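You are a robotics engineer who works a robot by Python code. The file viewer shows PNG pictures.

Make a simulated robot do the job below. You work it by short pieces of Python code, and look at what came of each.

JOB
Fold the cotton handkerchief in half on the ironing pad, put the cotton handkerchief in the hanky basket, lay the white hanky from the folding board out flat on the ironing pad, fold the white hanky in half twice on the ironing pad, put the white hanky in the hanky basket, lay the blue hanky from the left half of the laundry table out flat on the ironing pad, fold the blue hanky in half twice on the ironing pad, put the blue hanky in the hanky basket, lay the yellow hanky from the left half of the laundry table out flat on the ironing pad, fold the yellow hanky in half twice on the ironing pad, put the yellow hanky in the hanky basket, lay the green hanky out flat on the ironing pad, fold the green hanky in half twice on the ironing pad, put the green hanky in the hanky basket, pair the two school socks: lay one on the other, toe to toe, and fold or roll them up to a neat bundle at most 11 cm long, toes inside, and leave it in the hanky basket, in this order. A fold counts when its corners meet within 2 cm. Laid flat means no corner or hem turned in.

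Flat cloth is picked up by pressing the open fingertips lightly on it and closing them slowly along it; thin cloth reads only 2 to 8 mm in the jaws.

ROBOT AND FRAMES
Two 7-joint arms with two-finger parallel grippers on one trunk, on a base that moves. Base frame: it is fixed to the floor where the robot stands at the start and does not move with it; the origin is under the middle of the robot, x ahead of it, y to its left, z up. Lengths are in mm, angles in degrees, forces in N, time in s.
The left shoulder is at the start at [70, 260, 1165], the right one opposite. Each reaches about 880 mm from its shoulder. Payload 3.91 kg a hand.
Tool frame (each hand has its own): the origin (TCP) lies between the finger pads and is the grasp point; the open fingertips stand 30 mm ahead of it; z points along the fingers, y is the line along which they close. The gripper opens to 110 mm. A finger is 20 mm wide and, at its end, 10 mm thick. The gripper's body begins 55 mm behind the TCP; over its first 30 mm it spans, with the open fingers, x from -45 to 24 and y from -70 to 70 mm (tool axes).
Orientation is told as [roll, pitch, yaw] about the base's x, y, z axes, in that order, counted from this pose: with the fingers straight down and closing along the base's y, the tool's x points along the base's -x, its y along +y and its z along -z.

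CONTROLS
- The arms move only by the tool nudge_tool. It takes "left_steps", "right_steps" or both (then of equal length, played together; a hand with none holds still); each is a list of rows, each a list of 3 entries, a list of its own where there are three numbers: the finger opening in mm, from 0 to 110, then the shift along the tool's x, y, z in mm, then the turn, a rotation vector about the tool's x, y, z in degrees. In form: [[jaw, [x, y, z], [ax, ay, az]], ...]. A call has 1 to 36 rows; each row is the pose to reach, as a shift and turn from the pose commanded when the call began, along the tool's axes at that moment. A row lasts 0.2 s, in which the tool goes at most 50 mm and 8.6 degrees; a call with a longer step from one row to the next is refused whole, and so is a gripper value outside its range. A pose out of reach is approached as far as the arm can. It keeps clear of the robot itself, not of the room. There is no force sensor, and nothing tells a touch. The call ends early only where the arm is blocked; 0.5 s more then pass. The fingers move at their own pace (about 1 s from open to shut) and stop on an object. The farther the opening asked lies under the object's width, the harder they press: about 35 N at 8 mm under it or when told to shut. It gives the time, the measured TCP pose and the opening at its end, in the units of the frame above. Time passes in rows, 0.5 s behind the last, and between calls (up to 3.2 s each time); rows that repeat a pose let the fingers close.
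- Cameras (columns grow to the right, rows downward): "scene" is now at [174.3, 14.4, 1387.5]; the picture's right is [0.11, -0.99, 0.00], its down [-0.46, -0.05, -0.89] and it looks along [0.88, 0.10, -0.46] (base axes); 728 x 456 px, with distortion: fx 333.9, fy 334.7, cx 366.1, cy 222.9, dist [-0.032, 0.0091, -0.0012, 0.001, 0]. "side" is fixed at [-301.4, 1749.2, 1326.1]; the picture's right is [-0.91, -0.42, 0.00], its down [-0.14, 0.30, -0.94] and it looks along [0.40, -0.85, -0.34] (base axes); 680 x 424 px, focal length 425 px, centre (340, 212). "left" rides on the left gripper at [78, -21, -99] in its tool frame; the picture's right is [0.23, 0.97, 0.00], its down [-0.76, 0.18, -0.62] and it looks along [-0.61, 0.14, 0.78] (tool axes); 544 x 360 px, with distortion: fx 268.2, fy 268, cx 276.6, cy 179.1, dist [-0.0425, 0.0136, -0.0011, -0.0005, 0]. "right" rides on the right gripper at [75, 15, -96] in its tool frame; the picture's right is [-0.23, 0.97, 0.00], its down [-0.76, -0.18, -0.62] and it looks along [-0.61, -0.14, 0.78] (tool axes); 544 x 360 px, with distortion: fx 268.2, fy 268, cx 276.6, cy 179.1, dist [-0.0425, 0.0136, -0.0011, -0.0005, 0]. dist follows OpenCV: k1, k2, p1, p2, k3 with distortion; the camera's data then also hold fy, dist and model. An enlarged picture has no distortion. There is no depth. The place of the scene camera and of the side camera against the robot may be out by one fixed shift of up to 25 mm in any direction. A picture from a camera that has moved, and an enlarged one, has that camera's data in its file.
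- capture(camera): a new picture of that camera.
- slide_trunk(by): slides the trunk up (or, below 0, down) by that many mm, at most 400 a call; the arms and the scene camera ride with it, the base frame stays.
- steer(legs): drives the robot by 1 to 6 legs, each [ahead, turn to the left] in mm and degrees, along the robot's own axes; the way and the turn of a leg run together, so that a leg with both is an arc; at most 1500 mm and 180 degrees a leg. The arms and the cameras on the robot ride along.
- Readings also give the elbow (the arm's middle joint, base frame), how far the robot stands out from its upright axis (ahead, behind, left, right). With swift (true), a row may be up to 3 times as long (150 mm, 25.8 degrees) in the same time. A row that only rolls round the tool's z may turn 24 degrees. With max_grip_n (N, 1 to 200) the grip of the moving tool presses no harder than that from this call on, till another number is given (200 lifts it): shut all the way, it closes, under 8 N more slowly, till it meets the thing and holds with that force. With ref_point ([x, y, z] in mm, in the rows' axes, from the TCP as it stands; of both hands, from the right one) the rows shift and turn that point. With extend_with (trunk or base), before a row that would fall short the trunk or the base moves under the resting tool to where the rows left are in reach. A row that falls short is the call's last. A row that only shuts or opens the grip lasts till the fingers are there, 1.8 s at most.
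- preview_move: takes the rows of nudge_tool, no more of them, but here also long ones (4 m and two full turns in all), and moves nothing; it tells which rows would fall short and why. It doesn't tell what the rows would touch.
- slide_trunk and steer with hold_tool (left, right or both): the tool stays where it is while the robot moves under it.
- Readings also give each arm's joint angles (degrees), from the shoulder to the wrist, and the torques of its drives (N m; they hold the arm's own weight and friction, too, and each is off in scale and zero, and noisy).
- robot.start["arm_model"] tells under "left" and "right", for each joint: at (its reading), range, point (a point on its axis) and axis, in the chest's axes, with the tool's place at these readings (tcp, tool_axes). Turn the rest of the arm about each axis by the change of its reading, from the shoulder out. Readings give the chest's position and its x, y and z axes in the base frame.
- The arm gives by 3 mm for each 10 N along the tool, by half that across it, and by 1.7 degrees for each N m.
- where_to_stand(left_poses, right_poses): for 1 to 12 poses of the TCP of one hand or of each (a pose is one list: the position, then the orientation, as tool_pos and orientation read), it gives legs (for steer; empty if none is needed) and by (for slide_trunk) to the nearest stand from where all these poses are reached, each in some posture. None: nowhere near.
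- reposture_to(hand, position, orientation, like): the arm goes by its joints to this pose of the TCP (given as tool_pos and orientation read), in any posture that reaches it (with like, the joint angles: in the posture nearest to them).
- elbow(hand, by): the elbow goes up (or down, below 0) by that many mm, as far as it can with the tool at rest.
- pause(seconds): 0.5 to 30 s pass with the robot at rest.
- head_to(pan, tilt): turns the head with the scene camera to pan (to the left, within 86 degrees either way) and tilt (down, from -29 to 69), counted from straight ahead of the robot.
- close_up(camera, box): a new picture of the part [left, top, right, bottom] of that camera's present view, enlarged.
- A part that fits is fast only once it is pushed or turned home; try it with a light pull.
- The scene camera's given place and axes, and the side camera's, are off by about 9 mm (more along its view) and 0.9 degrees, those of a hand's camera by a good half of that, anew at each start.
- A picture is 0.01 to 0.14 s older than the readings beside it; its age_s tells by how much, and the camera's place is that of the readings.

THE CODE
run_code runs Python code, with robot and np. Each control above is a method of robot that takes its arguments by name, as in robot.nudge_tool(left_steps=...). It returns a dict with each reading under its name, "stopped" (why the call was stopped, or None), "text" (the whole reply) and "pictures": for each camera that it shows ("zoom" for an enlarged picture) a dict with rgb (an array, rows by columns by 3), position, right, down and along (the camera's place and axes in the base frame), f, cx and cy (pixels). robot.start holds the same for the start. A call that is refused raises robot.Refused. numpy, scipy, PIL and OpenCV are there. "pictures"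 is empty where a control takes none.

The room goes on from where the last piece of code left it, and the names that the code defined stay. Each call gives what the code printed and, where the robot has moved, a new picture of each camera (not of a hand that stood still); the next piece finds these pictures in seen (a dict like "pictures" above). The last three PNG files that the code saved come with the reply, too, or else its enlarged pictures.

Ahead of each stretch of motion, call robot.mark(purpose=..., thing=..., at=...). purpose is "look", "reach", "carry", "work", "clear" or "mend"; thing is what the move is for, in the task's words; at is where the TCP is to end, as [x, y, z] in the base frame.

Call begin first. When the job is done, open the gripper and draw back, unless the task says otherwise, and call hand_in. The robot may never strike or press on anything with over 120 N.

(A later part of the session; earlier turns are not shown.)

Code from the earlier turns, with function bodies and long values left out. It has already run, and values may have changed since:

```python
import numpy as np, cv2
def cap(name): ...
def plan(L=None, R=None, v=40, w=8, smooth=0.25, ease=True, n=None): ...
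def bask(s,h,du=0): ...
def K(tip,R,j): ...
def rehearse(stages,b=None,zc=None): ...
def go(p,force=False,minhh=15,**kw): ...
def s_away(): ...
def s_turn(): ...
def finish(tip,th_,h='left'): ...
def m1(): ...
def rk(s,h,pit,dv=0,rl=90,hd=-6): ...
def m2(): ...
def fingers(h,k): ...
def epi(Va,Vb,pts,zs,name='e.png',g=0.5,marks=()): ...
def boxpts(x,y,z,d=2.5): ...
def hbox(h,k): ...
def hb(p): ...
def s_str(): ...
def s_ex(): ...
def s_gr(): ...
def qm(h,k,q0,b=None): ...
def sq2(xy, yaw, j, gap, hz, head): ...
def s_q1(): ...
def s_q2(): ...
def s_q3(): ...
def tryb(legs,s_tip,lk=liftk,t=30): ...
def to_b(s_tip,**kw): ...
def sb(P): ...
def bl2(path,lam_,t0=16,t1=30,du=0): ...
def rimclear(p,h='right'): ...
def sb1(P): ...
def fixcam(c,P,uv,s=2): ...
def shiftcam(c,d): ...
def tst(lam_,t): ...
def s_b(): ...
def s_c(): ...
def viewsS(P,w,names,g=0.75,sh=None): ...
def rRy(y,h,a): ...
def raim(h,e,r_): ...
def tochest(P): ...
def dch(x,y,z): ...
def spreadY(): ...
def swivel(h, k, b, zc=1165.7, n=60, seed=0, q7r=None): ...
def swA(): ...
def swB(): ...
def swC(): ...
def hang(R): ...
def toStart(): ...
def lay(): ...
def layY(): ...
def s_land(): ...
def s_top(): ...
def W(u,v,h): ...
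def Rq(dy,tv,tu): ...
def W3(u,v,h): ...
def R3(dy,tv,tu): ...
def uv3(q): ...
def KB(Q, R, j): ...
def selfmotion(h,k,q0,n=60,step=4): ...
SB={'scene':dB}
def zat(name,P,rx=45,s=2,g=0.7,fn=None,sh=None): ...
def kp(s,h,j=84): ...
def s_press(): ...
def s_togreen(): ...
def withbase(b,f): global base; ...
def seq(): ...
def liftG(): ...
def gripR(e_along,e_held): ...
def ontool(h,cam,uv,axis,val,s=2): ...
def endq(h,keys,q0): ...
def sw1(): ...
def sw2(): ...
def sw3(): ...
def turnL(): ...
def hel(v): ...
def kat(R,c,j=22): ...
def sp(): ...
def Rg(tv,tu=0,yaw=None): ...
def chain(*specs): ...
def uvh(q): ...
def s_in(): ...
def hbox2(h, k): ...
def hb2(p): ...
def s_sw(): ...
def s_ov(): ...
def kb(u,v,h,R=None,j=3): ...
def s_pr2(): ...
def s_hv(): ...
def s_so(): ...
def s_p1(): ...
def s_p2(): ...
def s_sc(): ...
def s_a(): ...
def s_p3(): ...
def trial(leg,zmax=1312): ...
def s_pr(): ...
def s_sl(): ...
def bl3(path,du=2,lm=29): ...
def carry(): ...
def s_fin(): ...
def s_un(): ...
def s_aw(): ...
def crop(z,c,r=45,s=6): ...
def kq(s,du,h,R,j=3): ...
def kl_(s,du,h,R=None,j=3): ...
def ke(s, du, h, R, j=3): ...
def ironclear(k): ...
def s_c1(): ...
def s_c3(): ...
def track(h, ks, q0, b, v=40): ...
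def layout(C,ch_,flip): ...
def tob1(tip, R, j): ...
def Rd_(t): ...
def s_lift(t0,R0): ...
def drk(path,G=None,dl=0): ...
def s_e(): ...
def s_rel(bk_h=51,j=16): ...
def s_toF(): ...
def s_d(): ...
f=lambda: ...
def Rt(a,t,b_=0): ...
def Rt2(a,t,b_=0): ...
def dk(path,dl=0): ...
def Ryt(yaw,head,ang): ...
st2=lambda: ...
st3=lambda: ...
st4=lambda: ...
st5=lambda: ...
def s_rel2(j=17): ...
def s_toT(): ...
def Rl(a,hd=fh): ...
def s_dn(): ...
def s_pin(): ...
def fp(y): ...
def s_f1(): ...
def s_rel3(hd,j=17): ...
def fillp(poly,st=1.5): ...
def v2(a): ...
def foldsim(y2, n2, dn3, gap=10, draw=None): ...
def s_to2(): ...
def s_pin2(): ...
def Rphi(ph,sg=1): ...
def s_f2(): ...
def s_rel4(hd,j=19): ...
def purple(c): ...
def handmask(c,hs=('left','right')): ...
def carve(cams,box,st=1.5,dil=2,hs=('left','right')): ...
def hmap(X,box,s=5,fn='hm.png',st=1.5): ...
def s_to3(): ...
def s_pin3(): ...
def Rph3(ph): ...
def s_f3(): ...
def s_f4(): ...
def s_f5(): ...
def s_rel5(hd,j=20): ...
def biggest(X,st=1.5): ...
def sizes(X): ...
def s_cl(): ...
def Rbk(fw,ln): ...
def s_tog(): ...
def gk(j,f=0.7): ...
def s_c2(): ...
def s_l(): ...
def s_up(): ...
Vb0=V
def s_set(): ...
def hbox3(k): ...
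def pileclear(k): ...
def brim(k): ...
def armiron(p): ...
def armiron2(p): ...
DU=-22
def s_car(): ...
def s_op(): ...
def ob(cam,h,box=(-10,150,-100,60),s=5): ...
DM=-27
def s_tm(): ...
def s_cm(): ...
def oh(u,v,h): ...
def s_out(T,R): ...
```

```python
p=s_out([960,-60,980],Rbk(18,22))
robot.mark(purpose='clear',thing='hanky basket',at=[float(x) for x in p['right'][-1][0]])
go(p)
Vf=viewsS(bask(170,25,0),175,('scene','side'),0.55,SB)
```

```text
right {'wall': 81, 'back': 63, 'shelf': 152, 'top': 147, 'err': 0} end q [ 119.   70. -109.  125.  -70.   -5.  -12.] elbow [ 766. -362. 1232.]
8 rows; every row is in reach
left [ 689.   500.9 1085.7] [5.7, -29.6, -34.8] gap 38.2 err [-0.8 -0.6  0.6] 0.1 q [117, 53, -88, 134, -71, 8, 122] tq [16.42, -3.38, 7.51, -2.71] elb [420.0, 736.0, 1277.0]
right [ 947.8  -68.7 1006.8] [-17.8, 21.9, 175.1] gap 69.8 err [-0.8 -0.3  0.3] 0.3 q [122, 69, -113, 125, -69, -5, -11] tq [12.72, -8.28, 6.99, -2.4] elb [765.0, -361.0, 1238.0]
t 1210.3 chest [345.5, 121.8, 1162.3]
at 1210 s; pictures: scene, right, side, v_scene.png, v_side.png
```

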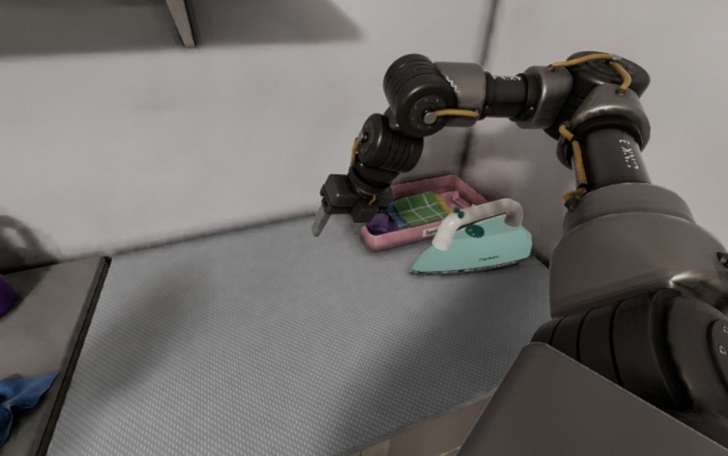

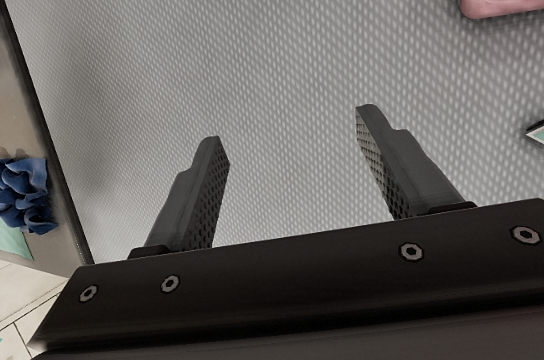

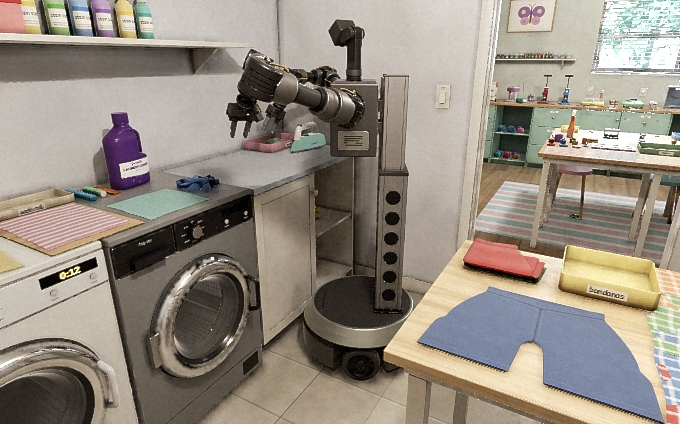

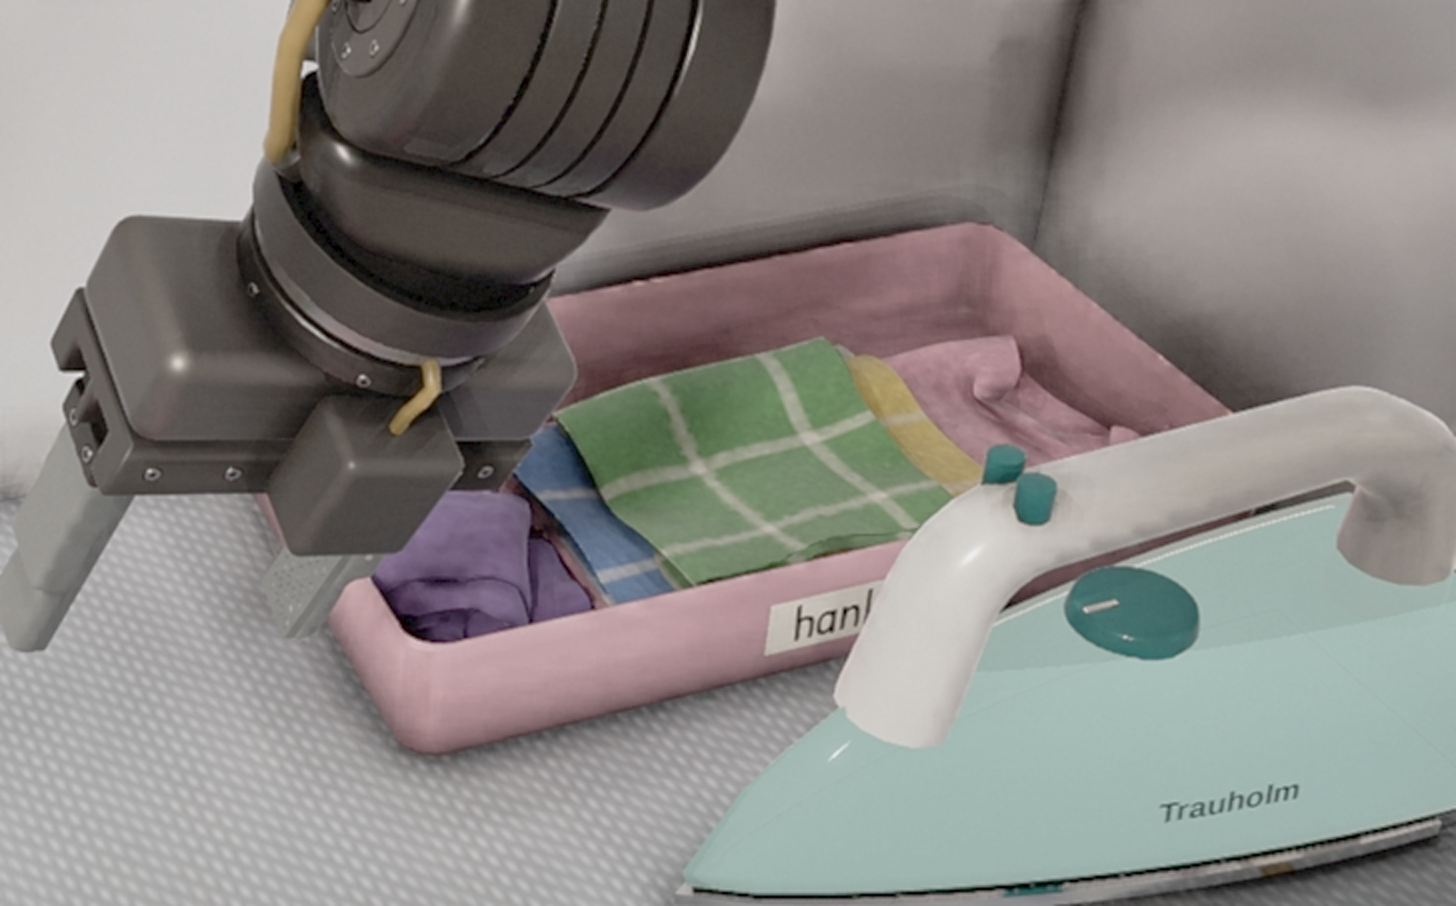

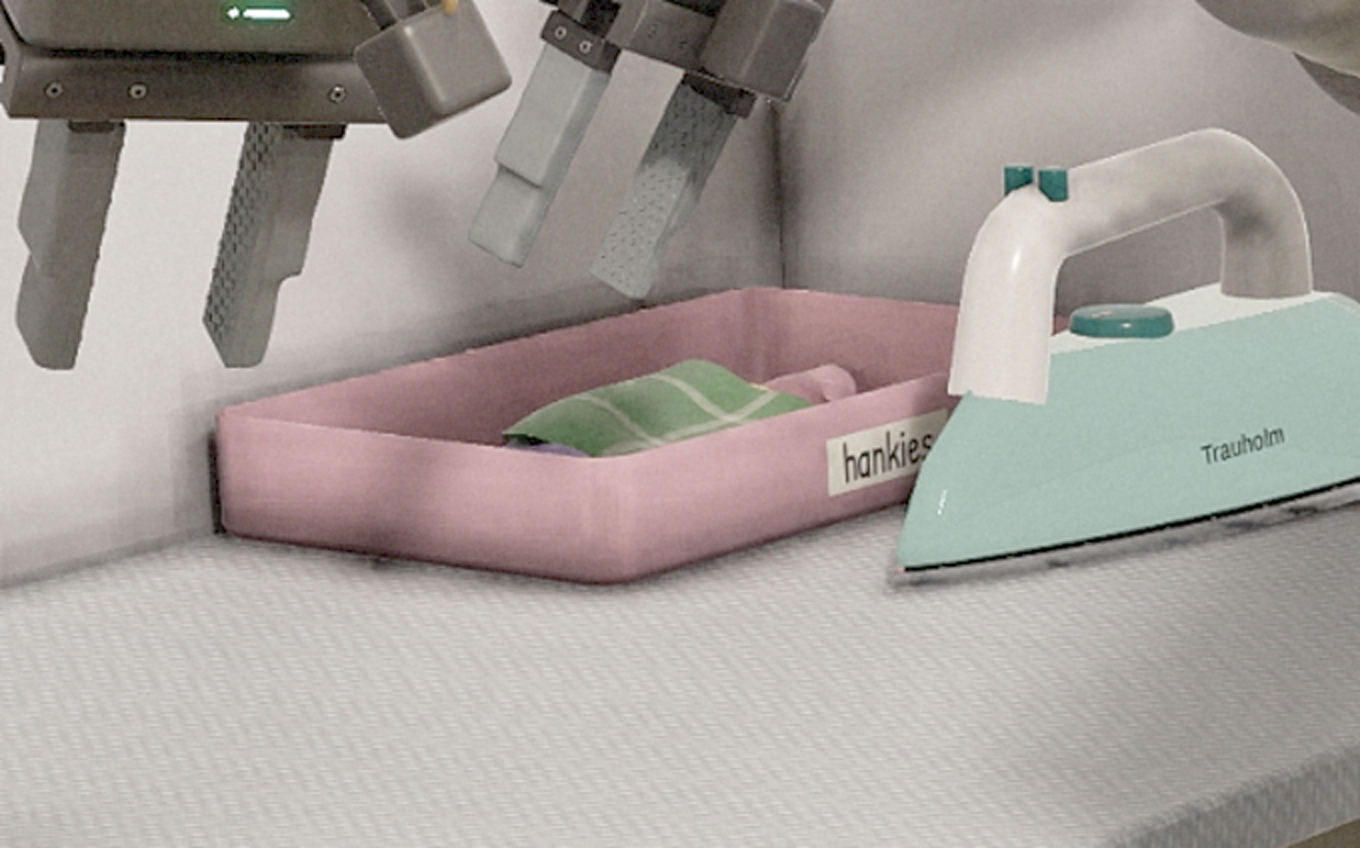

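```python
from PIL import Image
a=robot.start['pictures']['side']['rgb'];b=cap('side')['rgb']
Image.fromarray(np.vstack([a,b])).resize((1360,1696),Image.LANCZOS).save('cmp.png')
V2=viewsS(bask(50,25,DU-5),68,('scene',),0.55,SB)
```

```text
at 1210 s; pictures: cmp.png, v_scene.png
```

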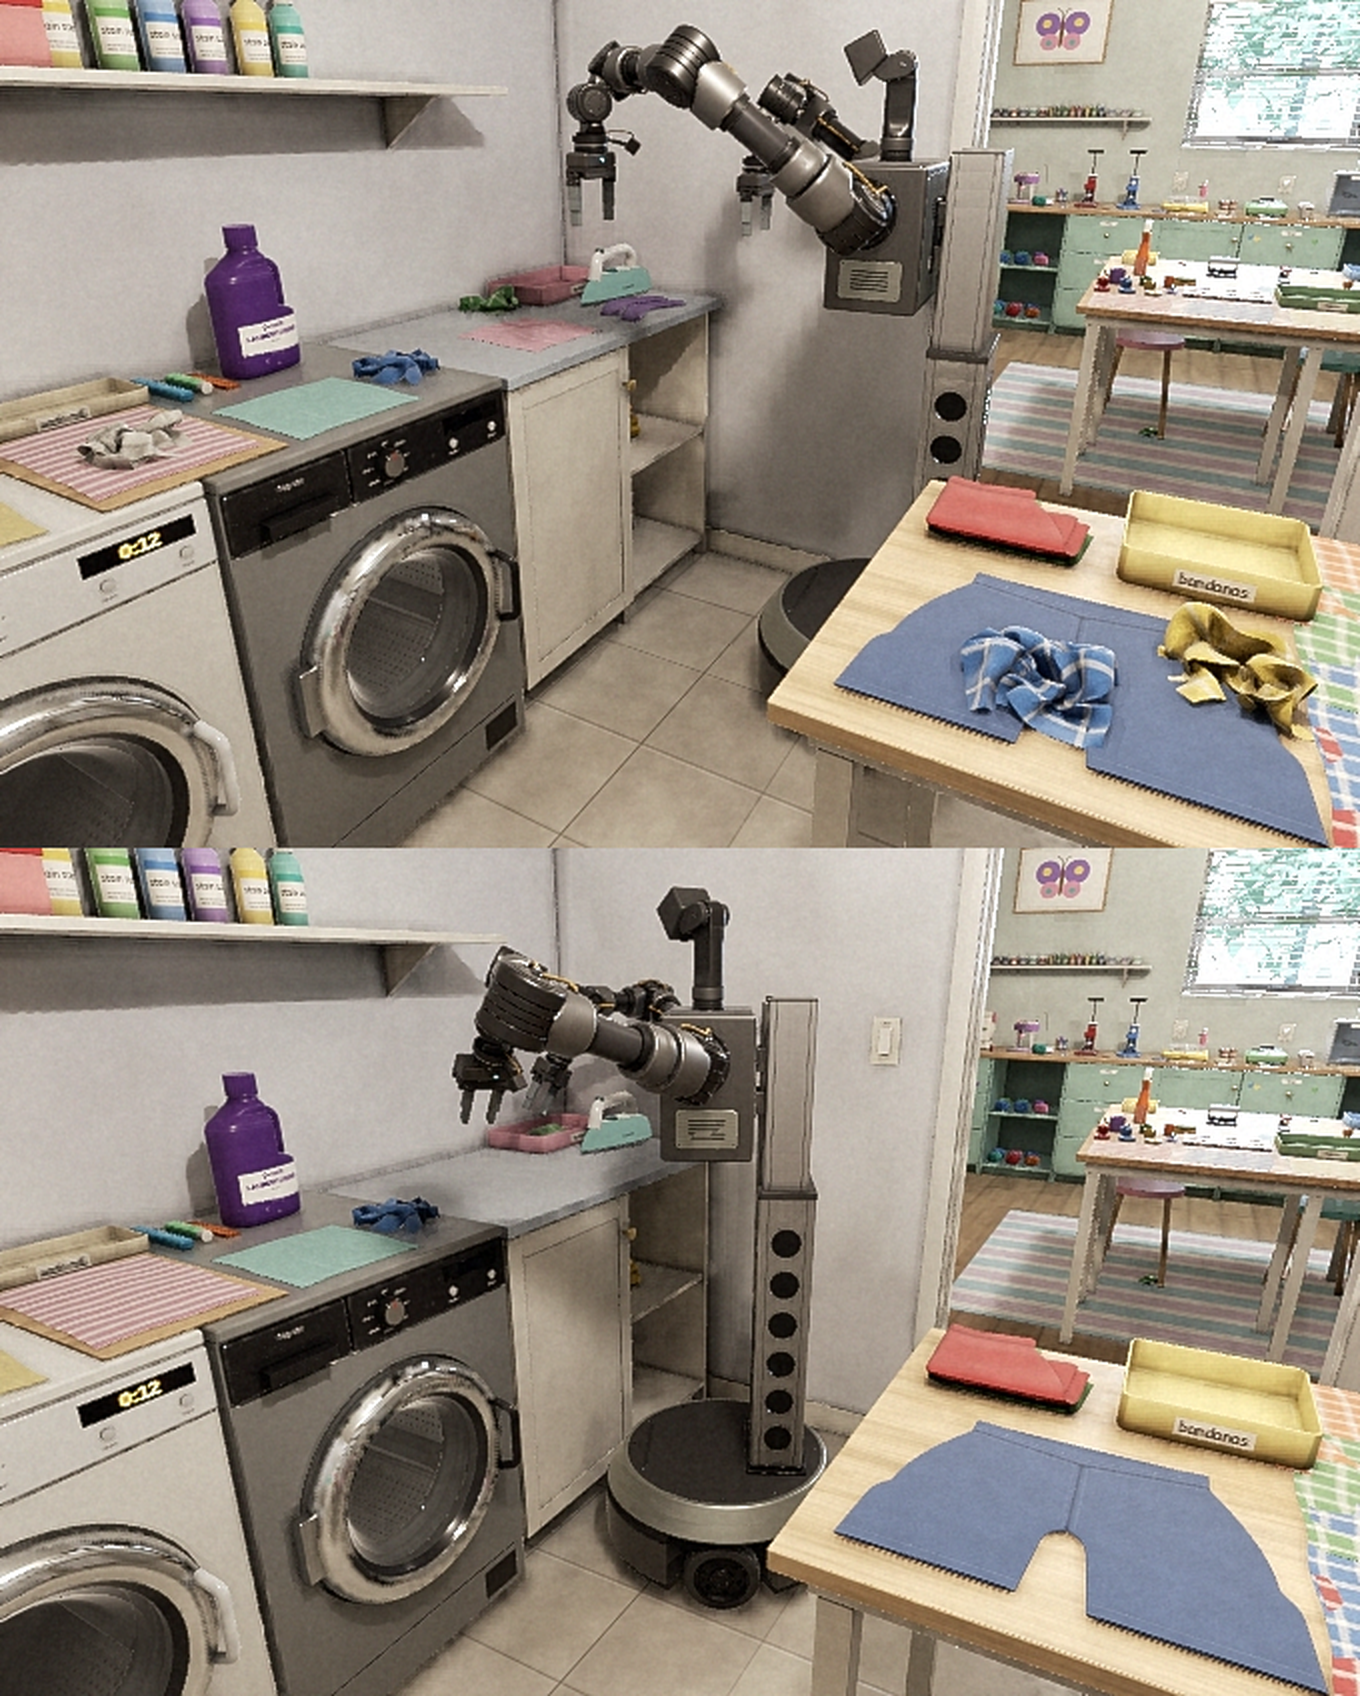

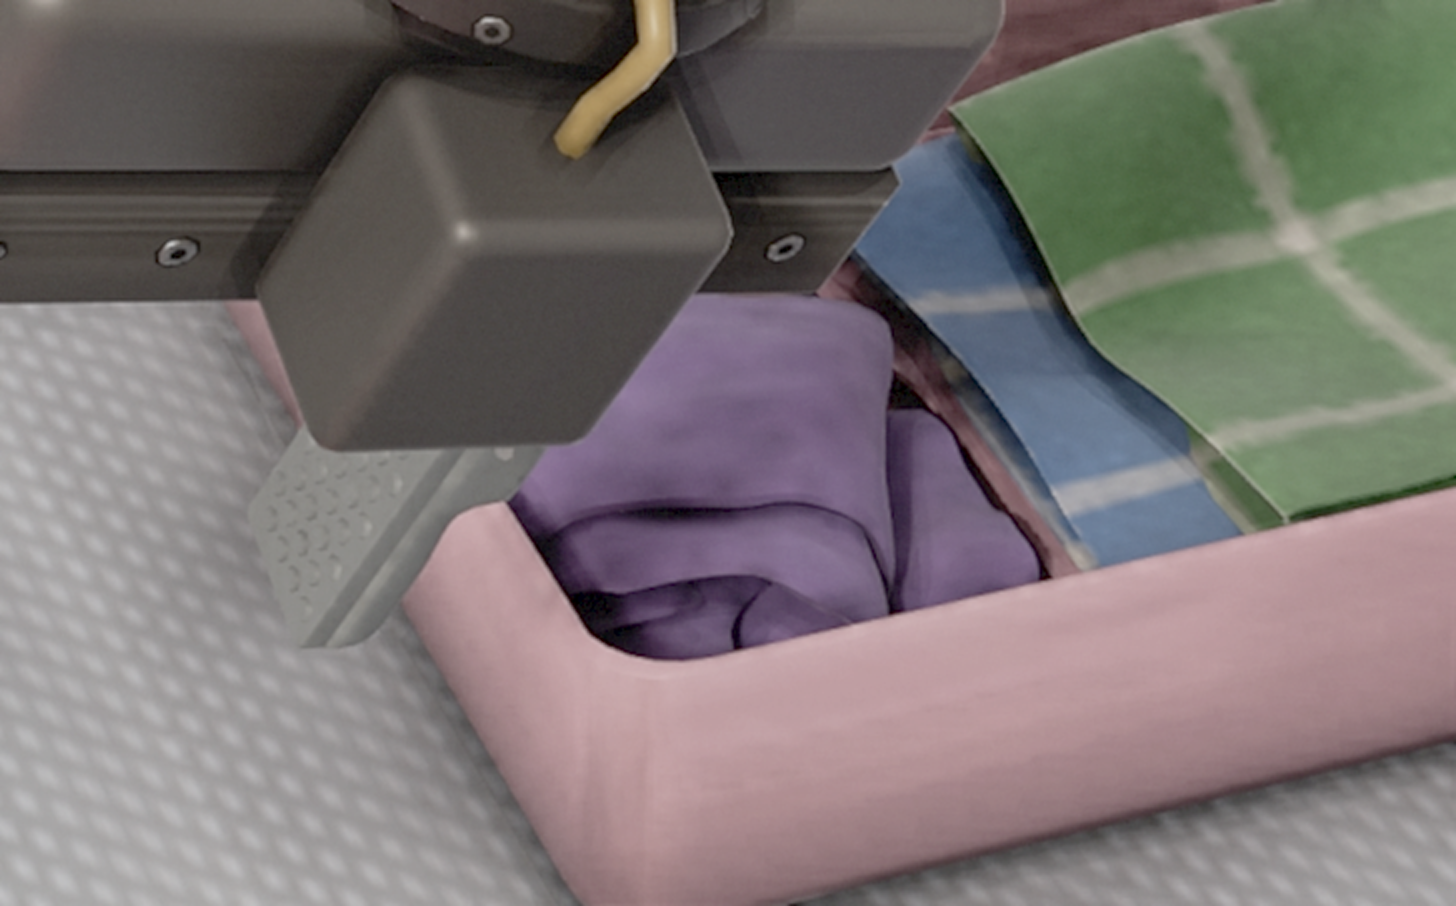

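Request:
hand_in()

```text
Handed in.
```

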